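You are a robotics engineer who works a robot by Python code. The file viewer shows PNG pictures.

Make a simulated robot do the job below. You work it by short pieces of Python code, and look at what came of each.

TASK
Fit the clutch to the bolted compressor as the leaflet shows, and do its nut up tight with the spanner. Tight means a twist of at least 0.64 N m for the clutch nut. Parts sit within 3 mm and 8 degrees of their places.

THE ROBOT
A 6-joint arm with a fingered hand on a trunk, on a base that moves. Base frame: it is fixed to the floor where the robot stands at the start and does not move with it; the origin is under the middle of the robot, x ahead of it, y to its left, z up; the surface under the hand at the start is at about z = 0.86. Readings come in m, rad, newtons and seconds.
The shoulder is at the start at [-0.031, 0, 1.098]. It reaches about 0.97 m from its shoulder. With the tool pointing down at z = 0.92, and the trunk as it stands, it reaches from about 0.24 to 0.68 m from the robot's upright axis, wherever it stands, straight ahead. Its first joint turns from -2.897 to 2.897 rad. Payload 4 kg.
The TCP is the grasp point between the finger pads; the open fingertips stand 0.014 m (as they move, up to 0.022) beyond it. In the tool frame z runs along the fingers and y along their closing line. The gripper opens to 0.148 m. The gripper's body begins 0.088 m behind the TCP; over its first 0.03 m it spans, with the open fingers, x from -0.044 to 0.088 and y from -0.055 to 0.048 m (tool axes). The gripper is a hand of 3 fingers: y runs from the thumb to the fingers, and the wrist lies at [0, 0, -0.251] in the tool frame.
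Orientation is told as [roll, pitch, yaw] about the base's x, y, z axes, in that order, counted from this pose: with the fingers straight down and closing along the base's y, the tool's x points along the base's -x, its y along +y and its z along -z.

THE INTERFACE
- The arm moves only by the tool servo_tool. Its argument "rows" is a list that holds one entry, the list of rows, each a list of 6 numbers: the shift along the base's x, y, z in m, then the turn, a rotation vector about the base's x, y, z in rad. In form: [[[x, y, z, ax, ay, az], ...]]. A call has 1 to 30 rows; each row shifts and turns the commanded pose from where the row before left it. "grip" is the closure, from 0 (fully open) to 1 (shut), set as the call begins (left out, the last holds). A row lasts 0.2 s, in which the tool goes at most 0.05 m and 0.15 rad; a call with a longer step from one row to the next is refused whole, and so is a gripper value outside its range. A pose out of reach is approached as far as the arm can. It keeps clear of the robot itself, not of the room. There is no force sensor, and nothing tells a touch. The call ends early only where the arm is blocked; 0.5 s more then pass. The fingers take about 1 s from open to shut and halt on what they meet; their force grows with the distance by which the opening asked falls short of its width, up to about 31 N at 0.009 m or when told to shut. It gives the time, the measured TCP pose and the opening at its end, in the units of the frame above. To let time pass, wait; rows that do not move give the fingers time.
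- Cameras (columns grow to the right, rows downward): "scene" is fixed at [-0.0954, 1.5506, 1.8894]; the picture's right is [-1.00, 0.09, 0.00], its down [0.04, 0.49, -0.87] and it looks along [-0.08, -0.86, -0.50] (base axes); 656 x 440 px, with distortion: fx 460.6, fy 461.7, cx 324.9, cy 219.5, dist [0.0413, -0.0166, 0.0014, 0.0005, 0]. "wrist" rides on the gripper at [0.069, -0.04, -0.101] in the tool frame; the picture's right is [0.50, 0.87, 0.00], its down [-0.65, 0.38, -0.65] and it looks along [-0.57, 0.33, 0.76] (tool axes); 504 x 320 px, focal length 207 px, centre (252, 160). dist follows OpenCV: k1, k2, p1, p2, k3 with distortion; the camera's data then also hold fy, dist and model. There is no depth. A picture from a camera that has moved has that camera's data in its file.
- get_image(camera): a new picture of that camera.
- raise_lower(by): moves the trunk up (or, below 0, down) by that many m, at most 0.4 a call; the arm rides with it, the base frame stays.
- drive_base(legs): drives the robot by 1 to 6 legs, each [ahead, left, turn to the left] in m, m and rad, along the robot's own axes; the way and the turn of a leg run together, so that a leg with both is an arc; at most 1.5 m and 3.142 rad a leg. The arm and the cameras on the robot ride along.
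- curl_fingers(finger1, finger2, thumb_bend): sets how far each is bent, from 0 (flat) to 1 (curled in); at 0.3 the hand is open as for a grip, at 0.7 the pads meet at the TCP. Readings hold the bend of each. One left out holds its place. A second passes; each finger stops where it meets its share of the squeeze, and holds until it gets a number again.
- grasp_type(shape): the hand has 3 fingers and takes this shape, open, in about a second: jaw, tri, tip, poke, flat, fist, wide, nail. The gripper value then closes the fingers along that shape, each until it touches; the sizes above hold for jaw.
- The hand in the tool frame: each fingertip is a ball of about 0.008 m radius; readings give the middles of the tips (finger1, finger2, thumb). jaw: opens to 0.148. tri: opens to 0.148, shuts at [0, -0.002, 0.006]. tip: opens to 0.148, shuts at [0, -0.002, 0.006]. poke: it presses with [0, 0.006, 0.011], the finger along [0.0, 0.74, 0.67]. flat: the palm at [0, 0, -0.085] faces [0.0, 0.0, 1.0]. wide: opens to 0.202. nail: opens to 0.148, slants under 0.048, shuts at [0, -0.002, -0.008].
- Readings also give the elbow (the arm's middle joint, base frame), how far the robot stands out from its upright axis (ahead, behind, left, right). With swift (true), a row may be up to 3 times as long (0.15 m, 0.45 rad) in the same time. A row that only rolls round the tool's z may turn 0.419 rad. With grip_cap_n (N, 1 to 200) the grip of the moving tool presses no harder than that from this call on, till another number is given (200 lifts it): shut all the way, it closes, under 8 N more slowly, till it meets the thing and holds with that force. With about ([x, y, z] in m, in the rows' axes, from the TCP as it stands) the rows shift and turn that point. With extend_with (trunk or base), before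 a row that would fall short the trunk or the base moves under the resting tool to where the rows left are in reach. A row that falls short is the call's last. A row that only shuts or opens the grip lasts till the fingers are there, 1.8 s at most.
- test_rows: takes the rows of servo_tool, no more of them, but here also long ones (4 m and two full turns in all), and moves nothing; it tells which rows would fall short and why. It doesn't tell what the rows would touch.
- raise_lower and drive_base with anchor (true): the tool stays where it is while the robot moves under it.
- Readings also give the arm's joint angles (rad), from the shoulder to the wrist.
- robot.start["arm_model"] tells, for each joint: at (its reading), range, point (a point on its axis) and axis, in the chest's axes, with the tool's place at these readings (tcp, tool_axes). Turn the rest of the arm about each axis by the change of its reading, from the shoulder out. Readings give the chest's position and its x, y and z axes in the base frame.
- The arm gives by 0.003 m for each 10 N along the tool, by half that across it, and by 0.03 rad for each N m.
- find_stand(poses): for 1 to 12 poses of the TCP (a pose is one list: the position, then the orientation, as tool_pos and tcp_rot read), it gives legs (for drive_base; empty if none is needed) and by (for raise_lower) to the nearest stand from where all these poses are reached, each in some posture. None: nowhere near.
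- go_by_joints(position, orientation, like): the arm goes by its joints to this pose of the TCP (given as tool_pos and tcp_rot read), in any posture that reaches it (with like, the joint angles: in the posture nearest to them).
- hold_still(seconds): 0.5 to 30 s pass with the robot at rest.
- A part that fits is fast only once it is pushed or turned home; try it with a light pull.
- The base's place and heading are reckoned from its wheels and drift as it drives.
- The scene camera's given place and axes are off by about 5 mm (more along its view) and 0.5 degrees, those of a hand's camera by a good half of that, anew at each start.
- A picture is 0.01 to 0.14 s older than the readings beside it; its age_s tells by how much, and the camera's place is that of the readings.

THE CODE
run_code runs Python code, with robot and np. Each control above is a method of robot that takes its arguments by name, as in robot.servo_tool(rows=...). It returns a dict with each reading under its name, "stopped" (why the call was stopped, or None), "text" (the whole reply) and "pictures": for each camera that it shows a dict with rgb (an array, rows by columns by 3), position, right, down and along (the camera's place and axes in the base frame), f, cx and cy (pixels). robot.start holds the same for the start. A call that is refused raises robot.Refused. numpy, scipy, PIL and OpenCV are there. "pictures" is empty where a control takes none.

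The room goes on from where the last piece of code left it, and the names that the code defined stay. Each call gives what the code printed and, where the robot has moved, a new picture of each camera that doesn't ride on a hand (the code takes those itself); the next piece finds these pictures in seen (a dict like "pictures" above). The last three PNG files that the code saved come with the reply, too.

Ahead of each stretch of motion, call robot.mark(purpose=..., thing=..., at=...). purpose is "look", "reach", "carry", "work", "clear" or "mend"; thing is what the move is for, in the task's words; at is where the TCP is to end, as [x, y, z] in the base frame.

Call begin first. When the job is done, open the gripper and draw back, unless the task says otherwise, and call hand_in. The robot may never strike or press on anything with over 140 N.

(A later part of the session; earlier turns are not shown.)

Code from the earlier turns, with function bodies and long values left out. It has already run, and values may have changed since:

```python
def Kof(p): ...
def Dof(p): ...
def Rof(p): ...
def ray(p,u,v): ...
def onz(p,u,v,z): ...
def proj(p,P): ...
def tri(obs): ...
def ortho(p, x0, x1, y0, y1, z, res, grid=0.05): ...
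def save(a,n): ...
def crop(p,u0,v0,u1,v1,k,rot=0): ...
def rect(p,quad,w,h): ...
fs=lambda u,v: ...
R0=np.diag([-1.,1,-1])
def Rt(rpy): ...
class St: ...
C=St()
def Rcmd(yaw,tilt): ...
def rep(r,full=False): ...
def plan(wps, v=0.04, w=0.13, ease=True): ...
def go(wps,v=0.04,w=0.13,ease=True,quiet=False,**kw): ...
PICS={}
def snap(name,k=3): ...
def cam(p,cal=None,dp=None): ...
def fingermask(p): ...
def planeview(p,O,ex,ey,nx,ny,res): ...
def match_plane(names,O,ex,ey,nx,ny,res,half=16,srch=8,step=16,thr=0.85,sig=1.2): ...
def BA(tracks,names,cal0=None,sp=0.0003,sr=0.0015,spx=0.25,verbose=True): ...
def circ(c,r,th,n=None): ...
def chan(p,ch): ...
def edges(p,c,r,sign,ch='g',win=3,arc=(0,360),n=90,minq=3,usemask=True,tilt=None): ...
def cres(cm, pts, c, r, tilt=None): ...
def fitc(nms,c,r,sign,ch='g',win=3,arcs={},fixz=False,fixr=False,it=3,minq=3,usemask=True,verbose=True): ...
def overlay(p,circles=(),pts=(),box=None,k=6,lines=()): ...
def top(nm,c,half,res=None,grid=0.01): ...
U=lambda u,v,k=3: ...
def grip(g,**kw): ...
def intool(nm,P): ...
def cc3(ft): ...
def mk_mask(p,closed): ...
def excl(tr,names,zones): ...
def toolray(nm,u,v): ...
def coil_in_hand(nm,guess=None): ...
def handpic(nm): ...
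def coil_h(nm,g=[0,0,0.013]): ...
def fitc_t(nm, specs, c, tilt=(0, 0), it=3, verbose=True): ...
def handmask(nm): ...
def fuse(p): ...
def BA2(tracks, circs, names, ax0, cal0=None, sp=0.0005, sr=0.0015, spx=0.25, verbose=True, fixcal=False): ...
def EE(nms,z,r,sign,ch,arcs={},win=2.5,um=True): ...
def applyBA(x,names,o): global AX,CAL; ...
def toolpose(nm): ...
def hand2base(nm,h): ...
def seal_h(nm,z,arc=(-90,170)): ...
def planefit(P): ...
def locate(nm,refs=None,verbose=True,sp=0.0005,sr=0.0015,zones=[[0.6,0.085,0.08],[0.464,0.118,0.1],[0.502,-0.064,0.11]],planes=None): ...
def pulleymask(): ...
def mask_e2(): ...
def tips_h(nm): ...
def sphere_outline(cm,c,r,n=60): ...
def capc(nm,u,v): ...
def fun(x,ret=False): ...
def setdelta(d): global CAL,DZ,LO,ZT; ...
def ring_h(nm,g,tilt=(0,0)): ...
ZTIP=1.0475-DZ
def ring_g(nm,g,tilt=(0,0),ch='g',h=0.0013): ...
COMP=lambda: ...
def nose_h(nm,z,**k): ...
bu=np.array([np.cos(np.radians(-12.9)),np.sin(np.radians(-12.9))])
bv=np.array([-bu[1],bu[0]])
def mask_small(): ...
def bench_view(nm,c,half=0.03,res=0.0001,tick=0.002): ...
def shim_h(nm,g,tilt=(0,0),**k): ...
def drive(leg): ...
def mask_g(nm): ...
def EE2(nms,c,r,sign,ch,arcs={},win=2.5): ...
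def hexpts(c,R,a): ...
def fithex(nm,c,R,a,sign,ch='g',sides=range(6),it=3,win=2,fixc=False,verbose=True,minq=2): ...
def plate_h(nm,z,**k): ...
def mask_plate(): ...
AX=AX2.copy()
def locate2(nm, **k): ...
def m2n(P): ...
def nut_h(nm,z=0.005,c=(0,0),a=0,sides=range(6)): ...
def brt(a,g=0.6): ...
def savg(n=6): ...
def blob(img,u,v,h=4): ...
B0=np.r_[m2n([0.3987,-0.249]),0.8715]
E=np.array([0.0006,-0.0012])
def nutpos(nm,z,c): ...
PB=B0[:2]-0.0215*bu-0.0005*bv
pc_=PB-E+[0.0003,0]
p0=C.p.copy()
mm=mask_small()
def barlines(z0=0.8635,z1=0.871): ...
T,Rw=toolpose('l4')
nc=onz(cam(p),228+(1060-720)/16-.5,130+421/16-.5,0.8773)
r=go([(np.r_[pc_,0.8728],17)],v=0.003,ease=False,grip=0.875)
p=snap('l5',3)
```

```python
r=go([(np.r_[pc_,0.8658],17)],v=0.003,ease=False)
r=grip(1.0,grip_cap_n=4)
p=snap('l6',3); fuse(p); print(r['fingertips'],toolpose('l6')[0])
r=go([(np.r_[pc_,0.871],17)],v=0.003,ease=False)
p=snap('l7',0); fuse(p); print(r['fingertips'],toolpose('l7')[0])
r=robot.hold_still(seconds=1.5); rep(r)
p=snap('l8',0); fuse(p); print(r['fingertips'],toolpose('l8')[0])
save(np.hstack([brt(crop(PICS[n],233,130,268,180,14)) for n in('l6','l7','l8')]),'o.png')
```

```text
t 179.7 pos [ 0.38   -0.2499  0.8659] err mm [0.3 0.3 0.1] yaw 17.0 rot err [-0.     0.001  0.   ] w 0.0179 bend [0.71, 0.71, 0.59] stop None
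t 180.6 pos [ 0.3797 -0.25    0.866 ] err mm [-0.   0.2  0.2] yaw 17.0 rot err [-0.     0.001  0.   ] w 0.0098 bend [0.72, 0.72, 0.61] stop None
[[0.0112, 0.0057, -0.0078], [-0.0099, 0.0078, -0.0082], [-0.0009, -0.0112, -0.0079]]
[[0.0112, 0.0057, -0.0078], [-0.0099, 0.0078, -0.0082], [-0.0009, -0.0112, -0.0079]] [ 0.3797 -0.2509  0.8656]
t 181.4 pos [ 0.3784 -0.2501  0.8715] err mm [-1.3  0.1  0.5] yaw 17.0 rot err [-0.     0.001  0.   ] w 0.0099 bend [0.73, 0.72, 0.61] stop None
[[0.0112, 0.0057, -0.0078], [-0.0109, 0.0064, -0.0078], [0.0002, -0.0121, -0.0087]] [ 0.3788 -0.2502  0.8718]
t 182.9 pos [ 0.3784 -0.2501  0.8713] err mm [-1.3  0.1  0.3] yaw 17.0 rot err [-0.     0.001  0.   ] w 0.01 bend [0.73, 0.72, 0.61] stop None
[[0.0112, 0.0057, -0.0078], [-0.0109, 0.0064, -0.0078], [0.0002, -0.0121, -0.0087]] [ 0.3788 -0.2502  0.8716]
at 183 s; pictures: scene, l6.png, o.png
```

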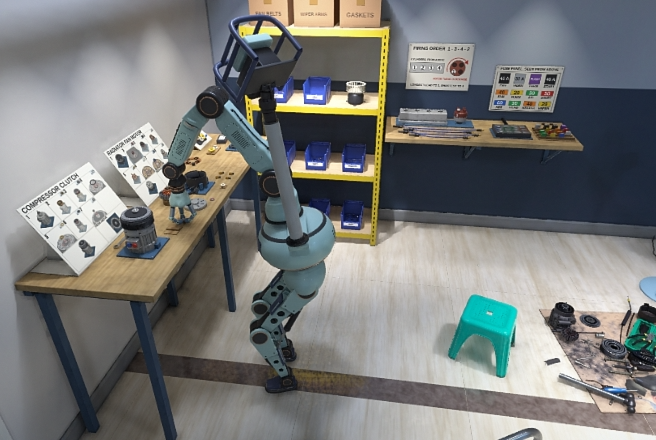

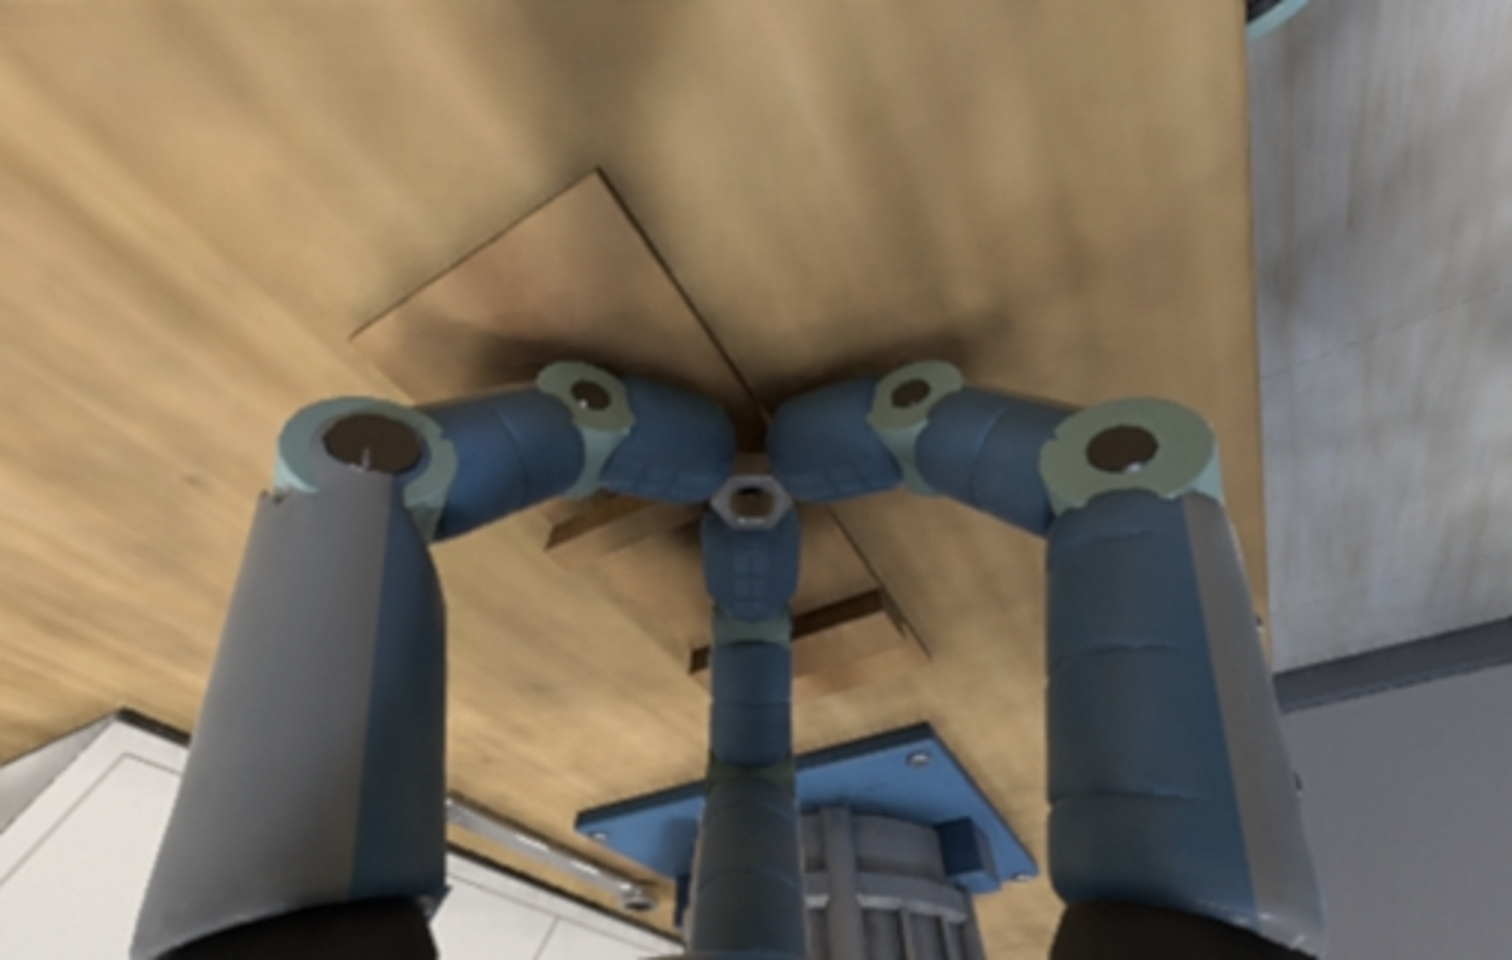

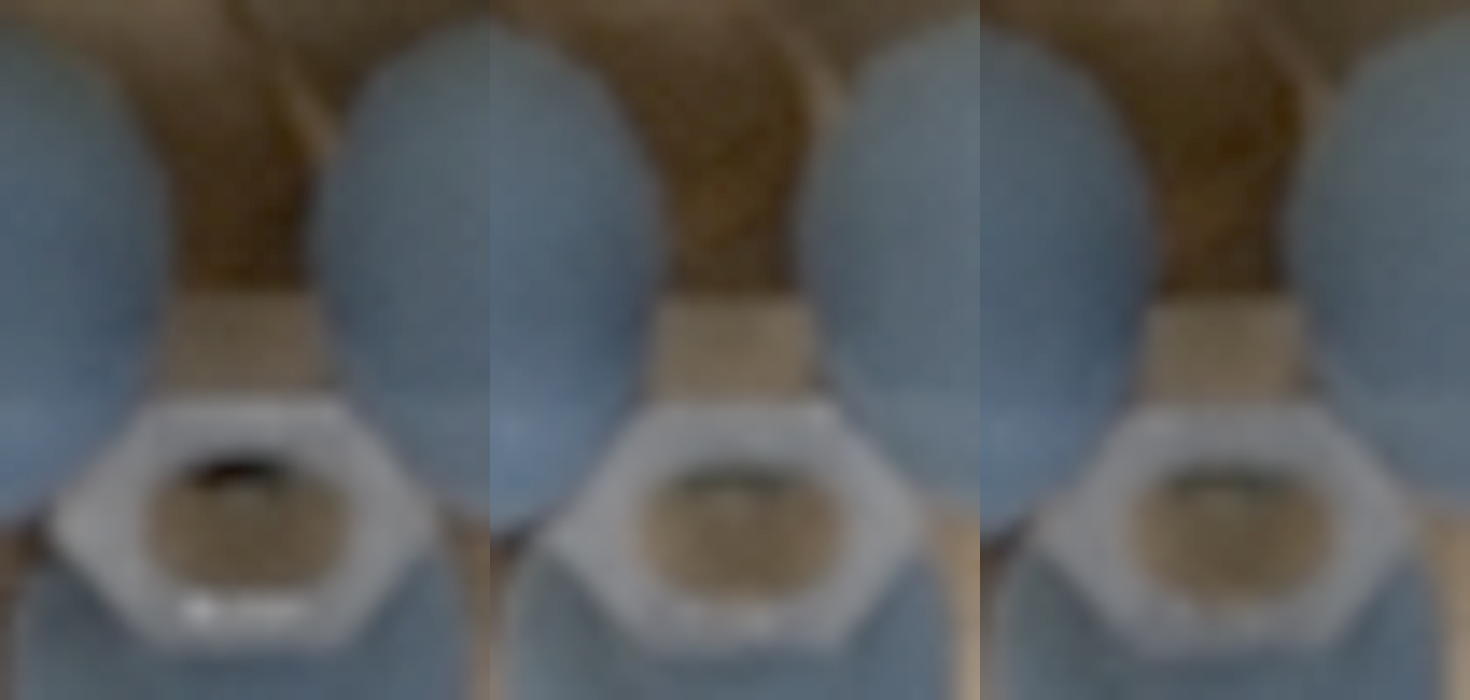

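```python
for n in ('l6','l7','l8'):
    h=handpic(n)
    for z in (0.0117,):
        cc=fitc([h],np.r_[0,0,z],0.0041,1,ch='B',fixz=True,usemask=False,win=3,minq=2)
        hx=fithex(h,cc[0],0.0076,0,-1,ch='R')
    print(fitc_t(h,[(0,0.00405,1,'B')],cc[0]))
print(AX)
for n in ('k0',):
    PICS[n]['mask']=mask_small()
    print(fitc([n],np.r_[AX,1.020],0.0414,1,fixz=True,fixr=True,arcs={n:(-160,20)},usemask=False)[0], toolpose(n)[0], PICS[n]['cmd'][0])
```

```text
c [0.0007 0.0014 0.0117] r 0.0042 {'Hl6': (90, 0.11)}
Hl6 hex c [0.0008 0.0013 0.0117] AF 13.48 mm corner dir 0.3 n 42 res 0.06
Hl6 c mm [-2.4  -0.42 15.51] tilt deg [-1.51  2.73] n [90] res 0.1
(array([-0.0024, -0.0004,  0.0155]), array([-0.0264,  0.0476]))
c [0.0008 0.0017 0.0117] r 0.0041 {'Hl7': (90, 0.15)}
Hl7 hex c [0.0007 0.0015 0.0117] AF 13.31 mm corner dir 4.3 n 42 res 0.12
Hl7 c mm [-1.53  0.29 14.62] tilt deg [-1.59  3.1 ] n [90] res 0.11
(array([-0.0015,  0.0003,  0.0146]), array([-0.0277,  0.054 ]))
c [0.0009 0.0017 0.0117] r 0.0041 {'Hl8': (90, 0.11)}
Hl8 hex c [0.0009 0.0015 0.0117] AF 13.40 mm corner dir 2.2 n 42 res 0.12
Hl8 c mm [-0.92  0.66 13.87] tilt deg [-1.38  2.85] n [90] res 0.1
(array([-0.0009,  0.0007,  0.0139]), array([-0.0241,  0.0498]))
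[ 0.5054 -0.0715]
c [ 0.5042 -0.071   1.02  ] r 0.0414 {'k0': (90, 0.19)}
[ 0.5042 -0.071   1.02  ] [ 0.5052 -0.0722  1.0532] [ 0.5055 -0.0712  1.053 ]
at 183 s; pictures: none, as the robot has not moved
```

```python
robot.mark(purpose='carry',thing='clutch nut',at=[AX[0],AX[1],1.036])
r=go([([0.384,-0.243,0.93],26),([0.405,-0.212,1.01],43),([0.455,-0.142,1.058],63),([0.5054,-0.0706,1.056],80),([0.5054,-0.0706,1.046],80)],v=0.028,w=0.12)
p=snap('m0',3); fuse(p); print(r['fingertips'])
save(brt(crop(p,222,115,282,185,14)),'o.png')
def plate_hand(nm,z):
    return fitc_t(handpic(nm),[(0,0.0414,1,'g',(130,290)),(0.0103,0.0128,-1,'g',(170,250))],[0,0,z])
print(plate_hand('m0',1.020-1.046))
print(fitc([handpic('m0')],np.r_[0,0,0.0117],0.0041,1,ch='B',fixz=True,usemask=False,win=3,minq=2)[0])
```

```text
t 186.0 pos [ 0.5058 -0.0708  1.0466] err mm [ 0.4 -0.2  0.6] yaw 80.0 rot err [-0.004  0.004 -0.003] w 0.0106 bend [0.73, 0.73, 0.61] stop None
[[0.0103, 0.0055, -0.0091], [-0.0122, 0.0057, -0.0086], [-0.0002, -0.0132, -0.0091]]
Hm0 c mm [ -0.08   1.68 -25.58] tilt deg [ 1.73 -2.29] n [90, 90] res 0.1
(array([-0.0001,  0.0017, -0.0256]), array([ 0.0302, -0.04  ]))
c [0.0012 0.001  0.0117] r 0.0043 {'Hm0': (90, 0.19)}
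[0.0012 0.001  0.0117]
at 186 s; pictures: scene, m0.png, o.png
```

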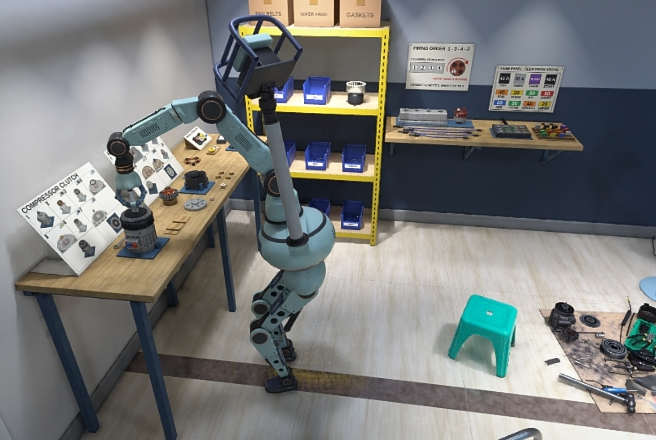

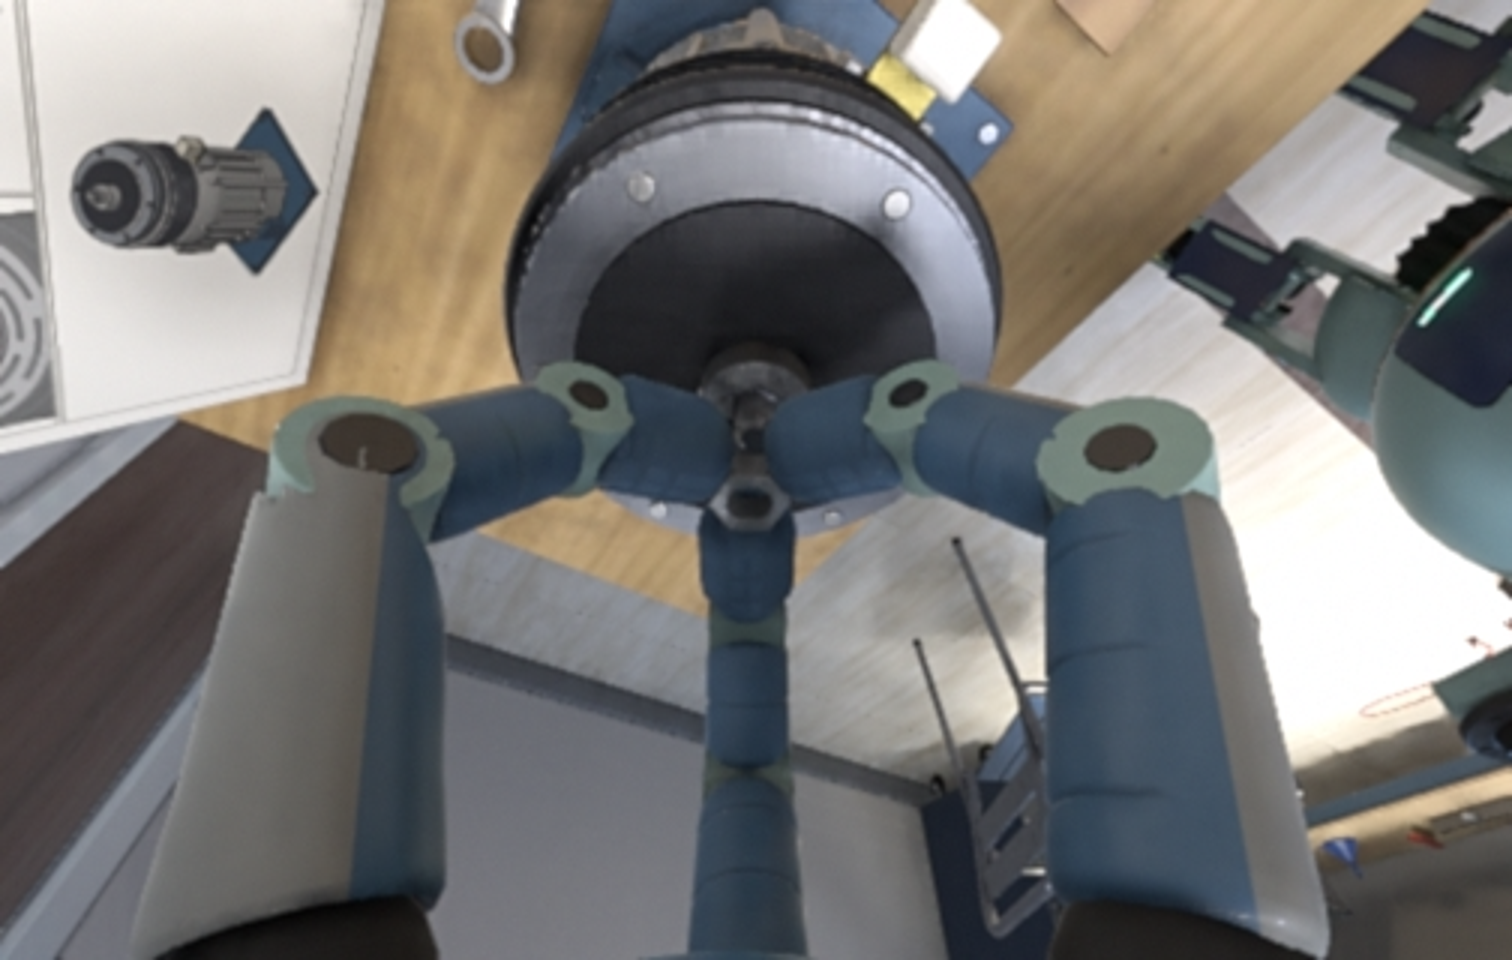

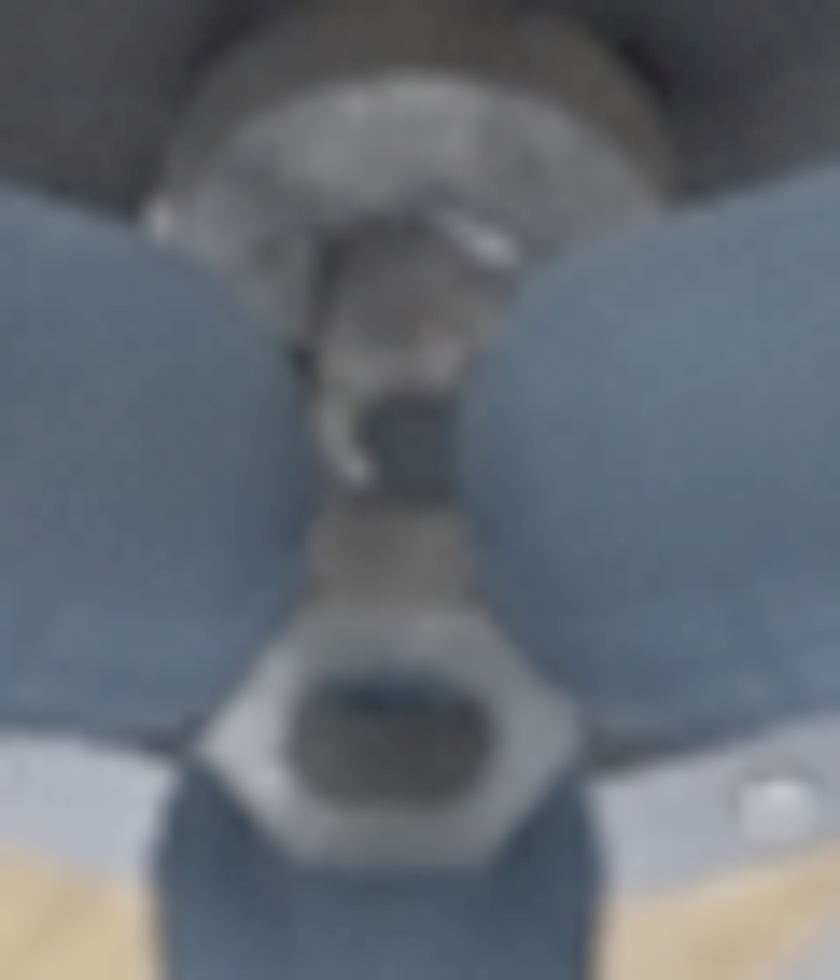

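```python
def axis_hand(nm,z,verbose=True):
    h=handpic(nm); PICS[h]['mask']=mask_small()
    c,r_,_=fitc([h],[0,0,z],0.0414,1,fixr=True,arcs={h:(120,300)},usemask=True,verbose=False)
    c2,r2,_=fitc([h],np.r_[c[:2],z],0.0414,1,fixr=True,fixz=True,arcs={h:(120,300)},usemask=True,verbose=False)
    c3,r3,_=fitc([h],np.r_[c2[:2],z+0.0103],0.0128,-1,fixr=True,fixz=True,arcs={h:(160,260)},usemask=False,verbose=False)
    if verbose: print(nm,'free z',np.round(c*1e3,2),'fixed z',np.round(c2*1e3,2),'hub',np.round(c3*1e3,2))
    return c,c2,c3
T,Rw=toolpose('m0'); print(T)
axis_hand('m0',1.020-T[2])
for n,z in (('i3',-0.0022),('i4',-0.0014),('i5',1.020-1.0576),('k0',1.020-1.0532)): axis_hand(n,z)
hp=cam(PICS['Hm0'])
print('stud tip',onz(hp,222+420/14-.5,115+448/14-.5,ZTIP-T[2])*1e3)
for z in (0.0117,0.0125,0.0133): print('nut',onz(hp,222+392/14-.5,115+740/14-.5,z)*1e3)
print(proj(hp,[[0,0,z] for z in(-0.005,0,0.006,0.012)]))
```

```text
[ 0.5071 -0.0706  1.0473]
m0 free z [  0.25   1.86 -29.  ] fixed z [ -0.13   1.66 -27.33] hub [  0.15   1.68 -17.03]
i3 free z [ 1.27 -0.24 -5.61] fixed z [ 0.21 -0.71 -2.2 ] hub [ 0.15 -0.61  8.1 ]
i4 free z [ 1.22 -0.21 -4.65] fixed z [ 0.2  -0.69 -1.4 ] hub [ 0.11 -0.52  8.9 ]
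i5 free z [  1.28   0.49 -39.73] fixed z [  0.85   0.3  -37.6 ] hub [  0.78   0.28 -27.3 ]
k0 free z [  1.37   1.44 -35.24] fixed z [  0.94   1.16 -33.2 ] hub [  1.01   1.3  -22.9 ]
stud tip [-0.7593  1.3759 -5.6288]
nut [ 0.9693  1.0837 11.7   ]
nut [ 0.3123  0.7135 12.5   ]
nut [-0.3446  0.3434 13.3   ]
[[248.945  147.0786]
 [248.8694 152.2126]
 [248.7725 158.8014]
 [248.6679 165.9092]]
at 186 s; pictures: none, as the robot has not moved
```

```python
r=go([([0.5045,-0.0710,1.043],80),([0.5045,-0.0710,1.0335],80)],v=0.003)
p=snap('m1',3); fuse(p); print(r['fingertips']); T,Rw=toolpose('m1'); print(T)
axis_hand('m1',1.020-T[2])
print(fitc([handpic('m1')],np.r_[0,0,0.0125],0.0041,1,ch='B',fixz=True,usemask=False,win=3,minq=2)[0])
save(np.hstack([brt(crop(PICS[n],227,120,277,185,14)) for n in('m0','m1')]),'o.png')
```

```text
t 187.5 pos [ 0.5032 -0.0717  1.0343] err mm [-1.3 -0.7  0.8] yaw 80.0 rot err [-0.004  0.004 -0.003] w 0.0106 bend [0.73, 0.73, 0.61] stop None
[[0.0103, 0.0055, -0.0091], [-0.0122, 0.0057, -0.0086], [-0.0002, -0.0132, -0.0091]]
[ 0.5048 -0.0716  1.0344]
m1 free z [  1.23   0.86 -15.97] fixed z [  0.83   0.58 -14.39] hub [ 1.43  0.21 -4.09]
c [0.0004 0.0007 0.0125] r 0.0042 {'Hm1': (90, 0.11)}
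[0.0004 0.0007 0.0125]
at 188 s; pictures: scene, m1.png, o.png
```

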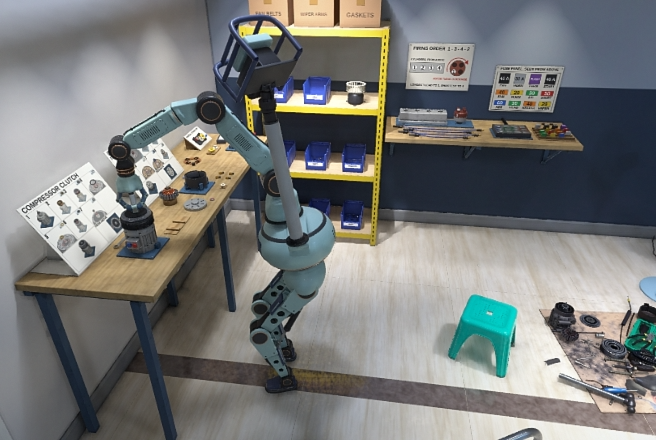

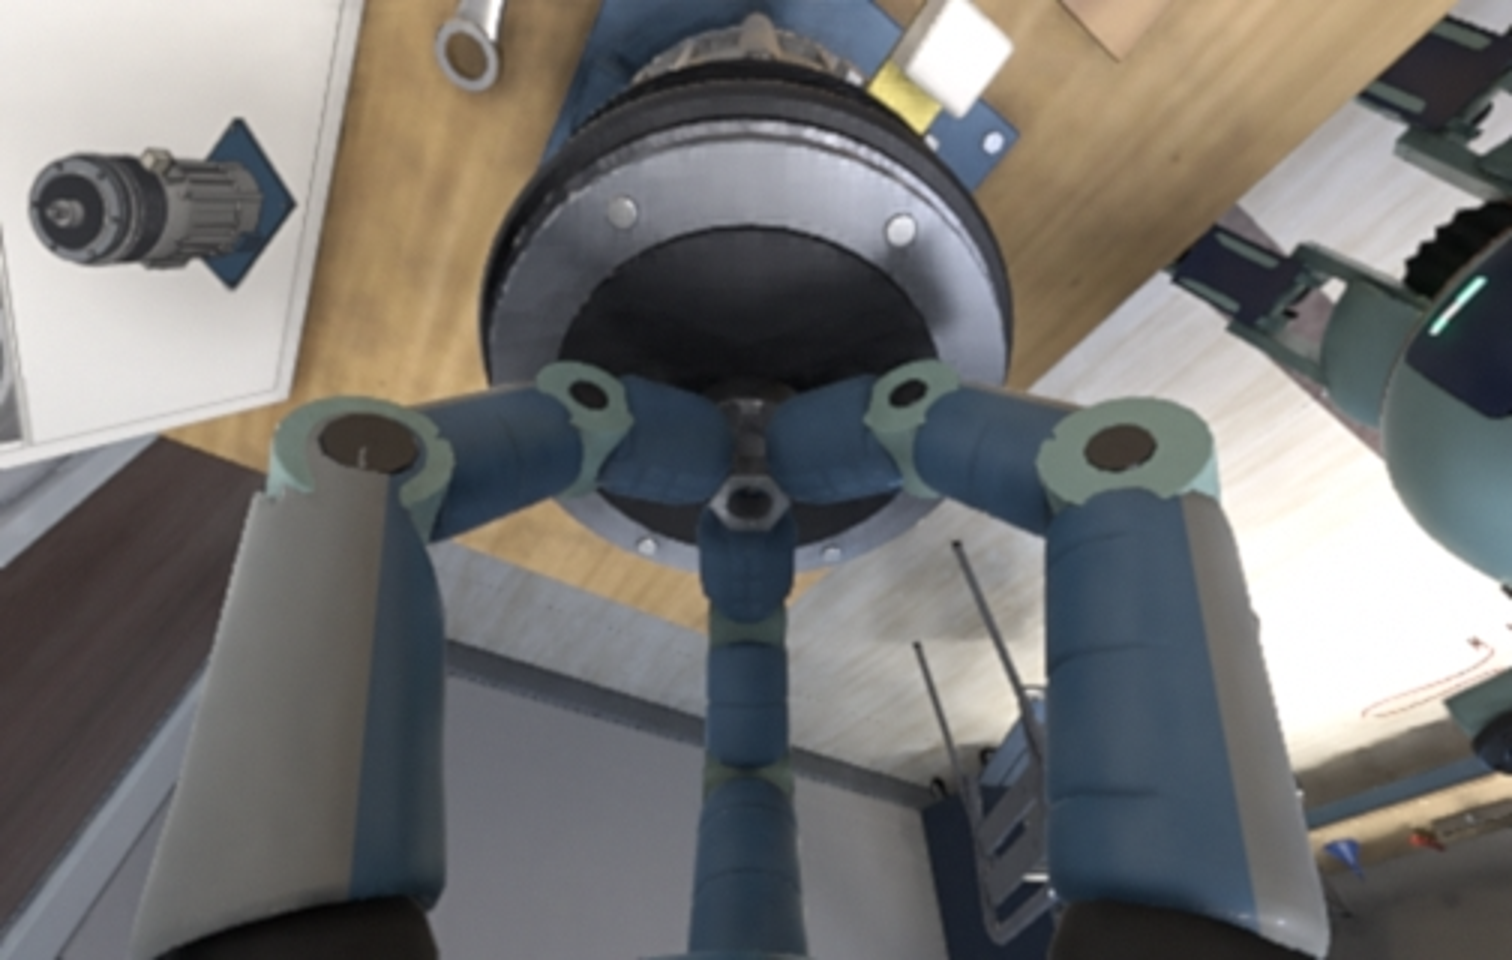

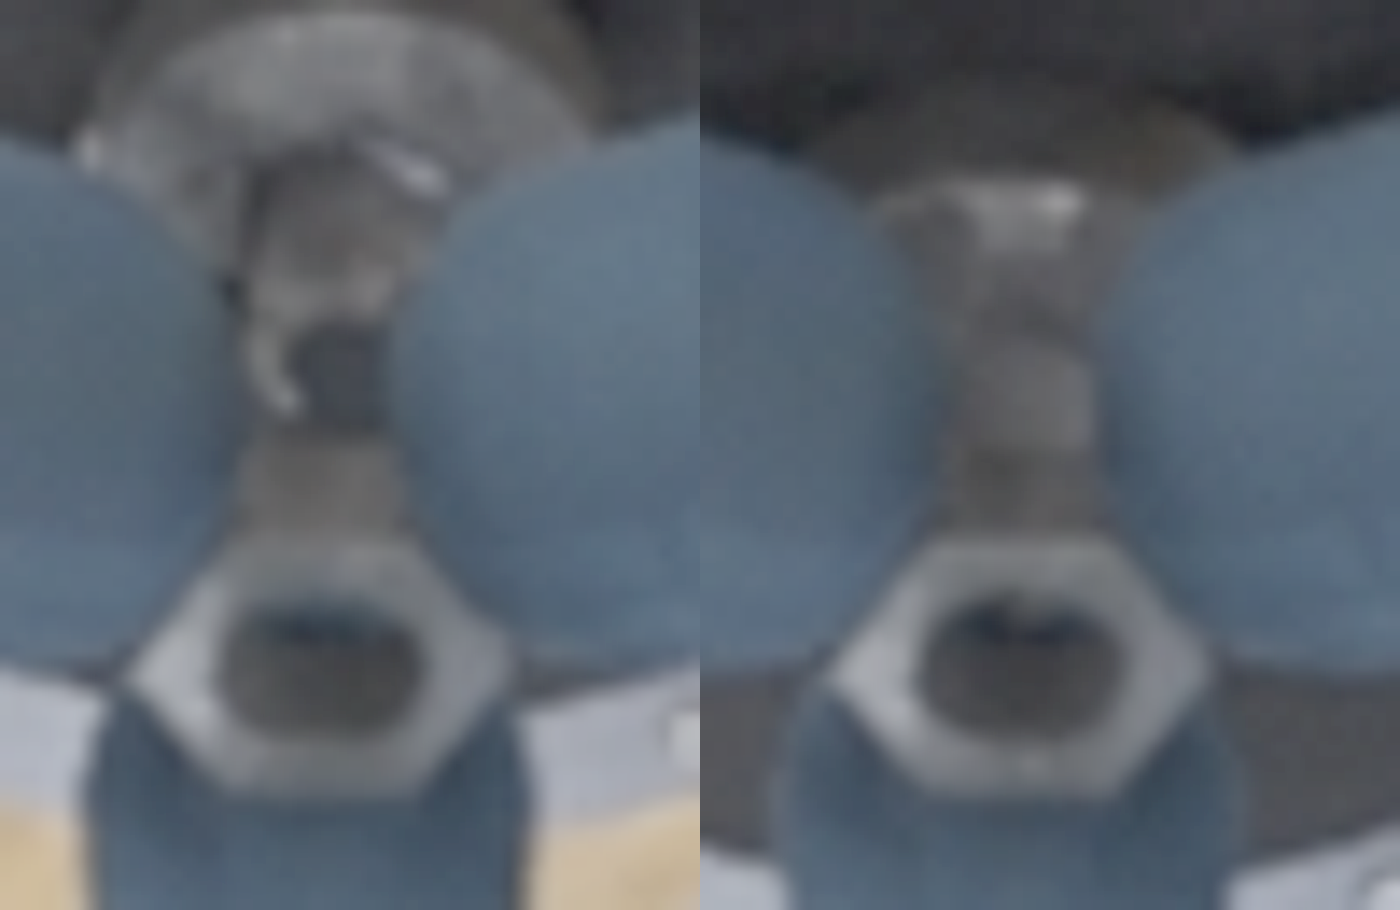

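```python
r=go([([0.5047,-0.0708,1.0312],80)],v=0.0012,ease=False)
p=snap('m2',0); fuse(p); print(r['fingertips']); T,Rw=toolpose('m2'); print(T)
axis_hand('m2',1.020-T[2])
print(fitc([handpic('m2')],np.r_[0,0,0.0125],0.0041,1,ch='B',fixz=True,usemask=False,win=3,minq=2)[0])
save(np.hstack([brt(crop(PICS[n],227,120,277,185,14)) for n in('m1','m2')]),'o.png')
```

```text
t 188.2 pos [ 0.5051 -0.0708  1.0316] err mm [0.4 0.  0.4] yaw 80.0 rot err [-0.004  0.004 -0.003] w 0.0106 bend [0.73, 0.73, 0.61] stop None
[[0.0103, 0.0055, -0.0091], [-0.0111, 0.0054, -0.0089], [-0.0002, -0.0132, -0.0091]]
[ 0.506  -0.0709  1.0316]
m2 free z [  0.71   0.86 -13.41] fixed z [  0.23   0.59 -11.6 ] hub [ 0.67 -0.42 -1.3 ]
c [0.0002 0.0004 0.0125] r 0.0042 {'Hm2': (90, 0.1)}
[0.0002 0.0004 0.0125]
at 188 s; pictures: scene, o.png
```

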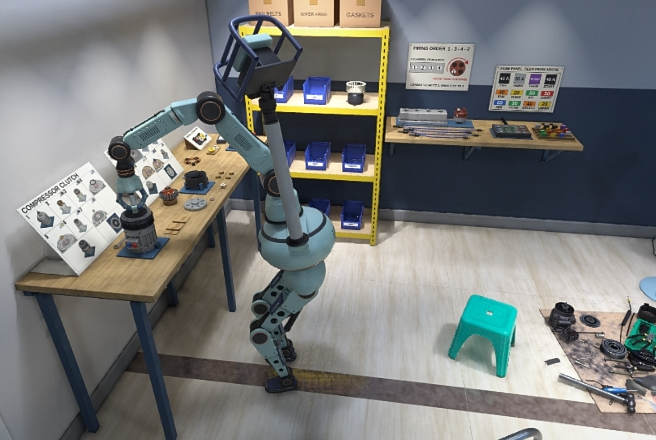

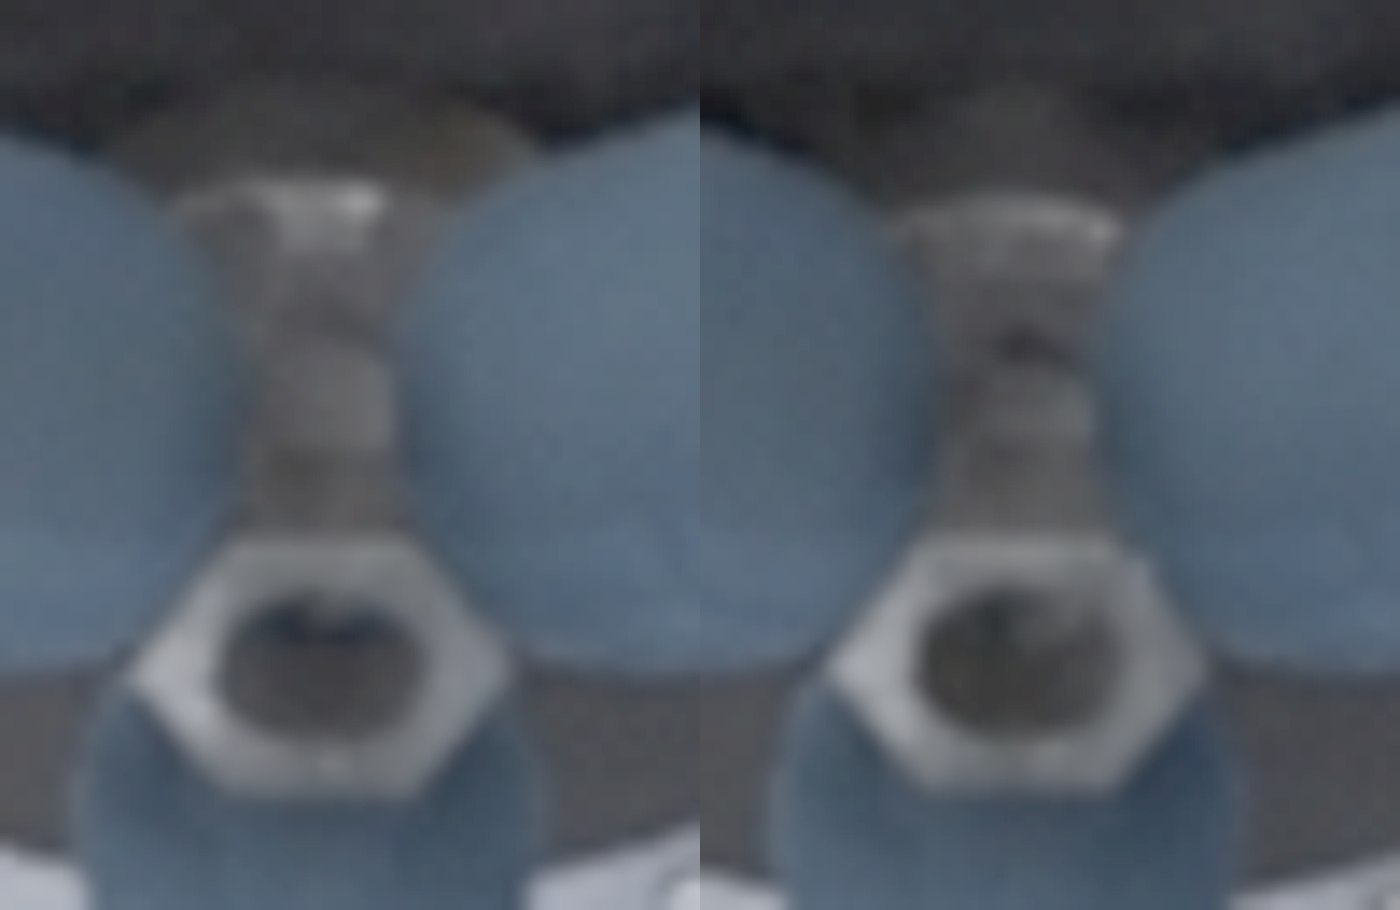

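```python
r=go([([0.5047,-0.0708,1.0318],80)],v=0.003,ease=False,grip=0.865)
p=snap('m3',3); fuse(p); print(r['fingertips']); T,Rw=toolpose('m3'); print(T)
axis_hand('m3',1.020-T[2])
save(np.hstack([brt(crop(PICS[n],227,120,277,185,14)) for n in('m2','m3')]),'o.png')
```

```text
t 189.2 pos [ 0.505  -0.0705  1.0318] err mm [0.3 0.3 0. ] yaw 80.0 rot err [-0.002  0.003 -0.003] w 0.0195 bend [0.71, 0.71, 0.58] stop None
[[0.0147, 0.0074, -0.0082], [-0.0144, 0.0077, -0.0089], [0.0001, -0.0167, -0.0084]]
[ 0.5059 -0.0707  1.0319]
m3 free z [  0.58   0.91 -14.04] fixed z [ -0.01   0.57 -11.85] hub [ 0.28  0.31 -1.55]
at 189 s; pictures: scene, m3.png, o.png
```

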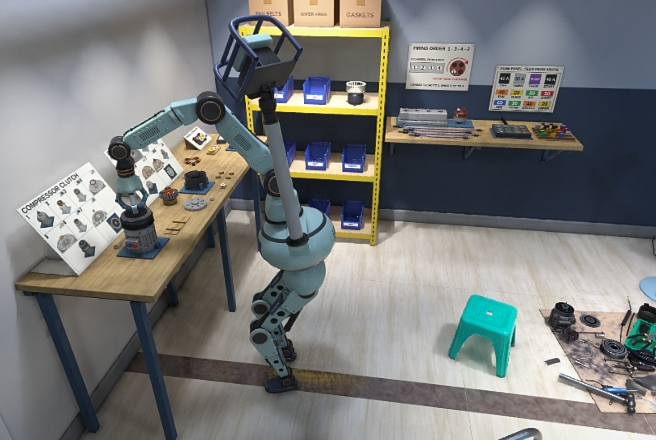

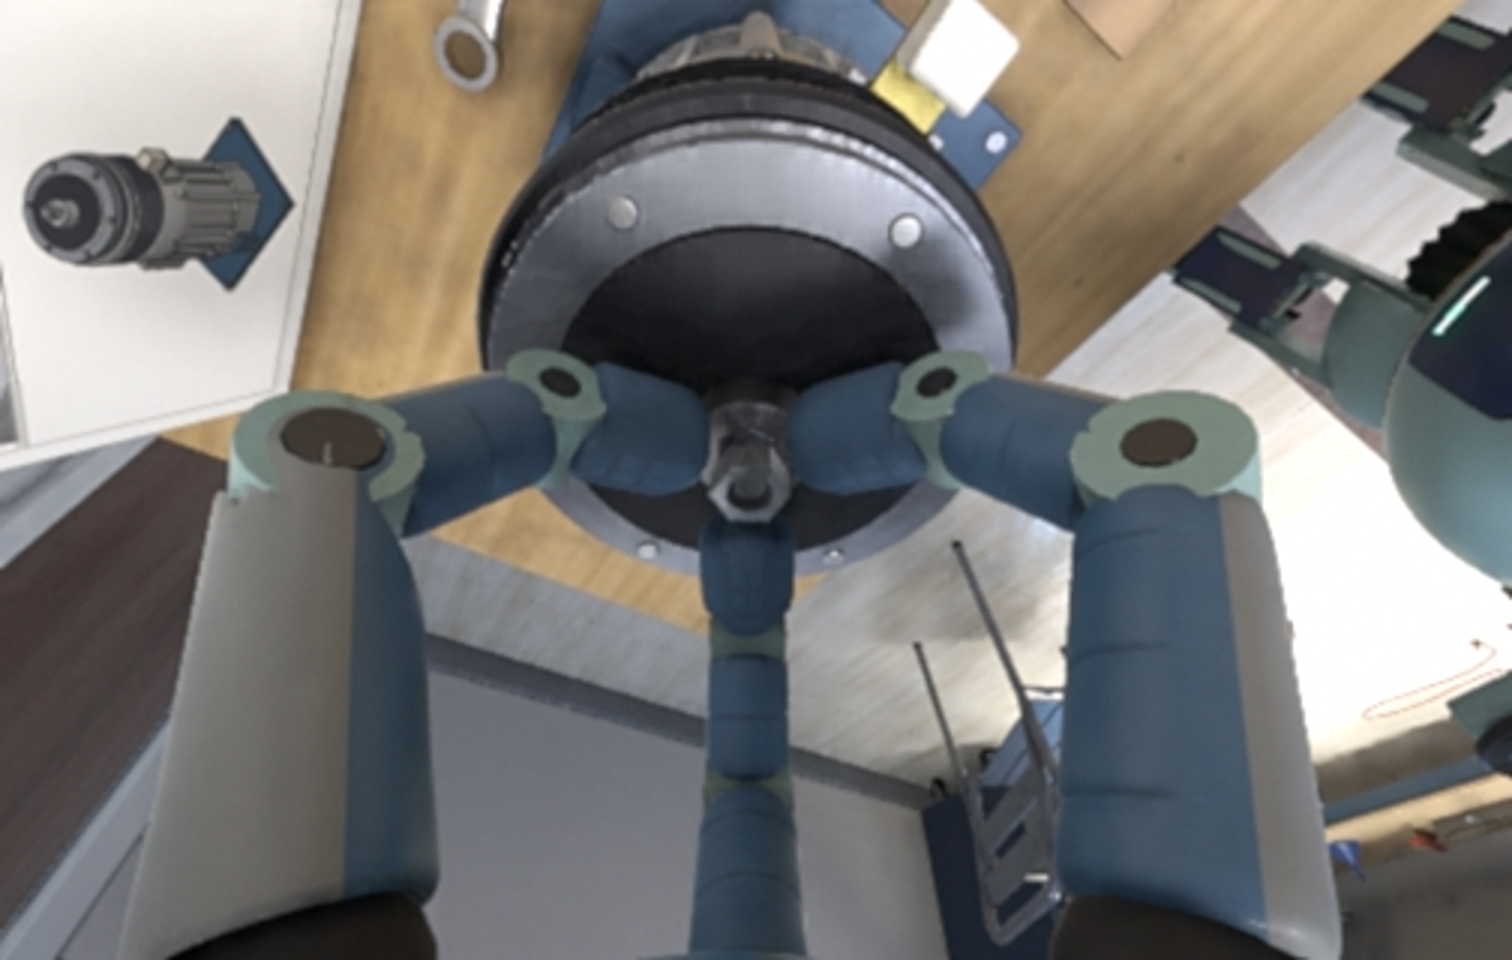

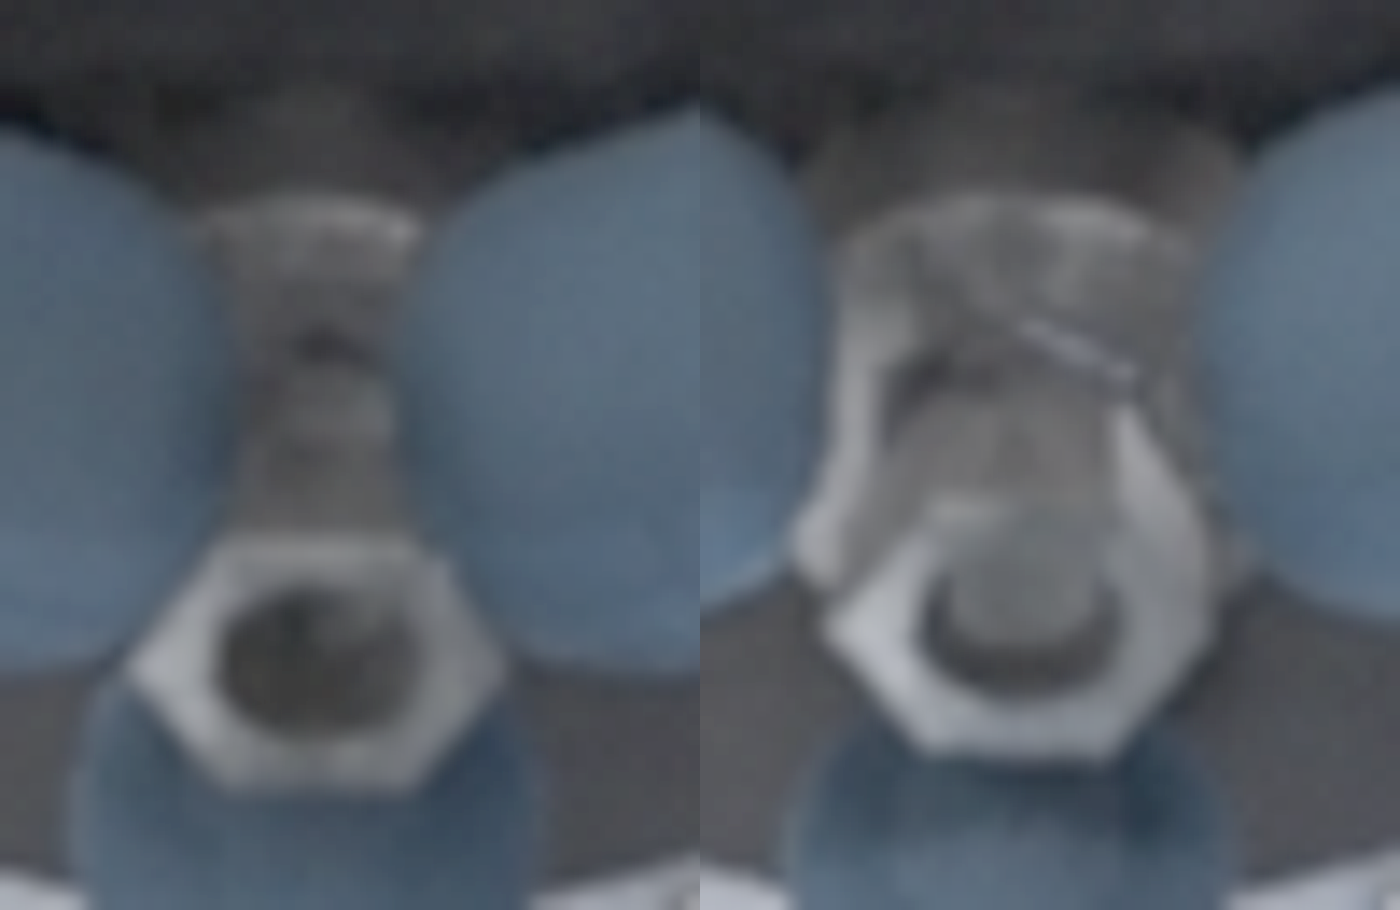

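```python
def roll(to,step=0.38,**kw):
    a=np.radians(to)-C.yaw; n=int(np.ceil(abs(a)/step)); wt=np.r_[0.5,np.ones(n-1),0.5] if n>2 else np.ones(n); wt=wt/wt.sum()
    r=robot.servo_tool(rows=[[[0,0,0,0,0,float(a*w_)] for w_ in wt]],**kw); C.yaw+=a; rep(r)
    if r['stopped']: print(r['text'])
    return r
robot.mark(purpose='work',thing='clutch nut',at=[AX[0],AX[1],1.031])
PX=np.array([0.5046,-0.0709])
r=go([(np.r_[PX,1.0335],80)],v=0.003,ease=False)
r=grip(1.0,grip_cap_n=6)
r=go([(np.r_[PX,1.0315],58)],v=0.003,w=0.13,ease=False)
p=snap('m4',0); fuse(p); print(r['fingertips'])
r=roll(-220)
p=snap('m5',3); fuse(p); print(r['fingertips'],r["joints allow a turn about the tool's z of"]); T,Rw=toolpose('m5'); print(T)
axis_hand('m5',1.020-T[2])
save(np.hstack([brt(crop(PICS[n],227,120,277,185,10)) for n in('m3','m4','m5')]),'o.png')
```

```text
t 189.7 pos [ 0.5043 -0.071   1.0347] err mm [-0.3 -0.1  1.2] yaw 80.0 rot err [-0.002  0.003 -0.003] w 0.02 bend [0.7, 0.71, 0.58] stop None
t 190.8 pos [ 0.5043 -0.0711  1.0343] err mm [-0.3 -0.2  0.8] yaw 80.0 rot err [-0.004  0.004 -0.003] w 0.0112 bend [0.73, 0.73, 0.6] stop None
[[0.0111, 0.0058, -0.0082], [-0.0105, 0.0058, -0.0094], [-0.0001, -0.013, -0.0089]]
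t 191.9 pos [ 0.5054 -0.0706  1.0327] err mm [0.8 0.3 1.2] yaw 58.0 rot err [-0.001  0.001 -0.   ] w 0.0111 bend [0.73, 0.73, 0.61] stop None
[[0.0111, 0.0059, -0.0091], [-0.0105, 0.0058, -0.0094], [-0.0001, -0.013, -0.0089]]
t 195.2 pos [ 0.504  -0.0728  1.0316] err mm [-0.6 -1.9  0.1] yaw -220.0 rot err [ 0.001  0.002 -0.002] w 0.0109 bend [0.73, 0.73, 0.6] stop None
[[0.0107, 0.006, -0.0078], [-0.0105, 0.0058, -0.0094], [-0.0001, -0.013, -0.0089]] [0.524, -5.411]
[ 0.5046 -0.0721  1.032 ]
m5 free z [  0.94   1.   -14.  ] fixed z [  0.34   0.77 -12.  ] hub [ 0.03  0.26 -1.7 ]
at 195 s; pictures: scene, m5.png, o.png
```

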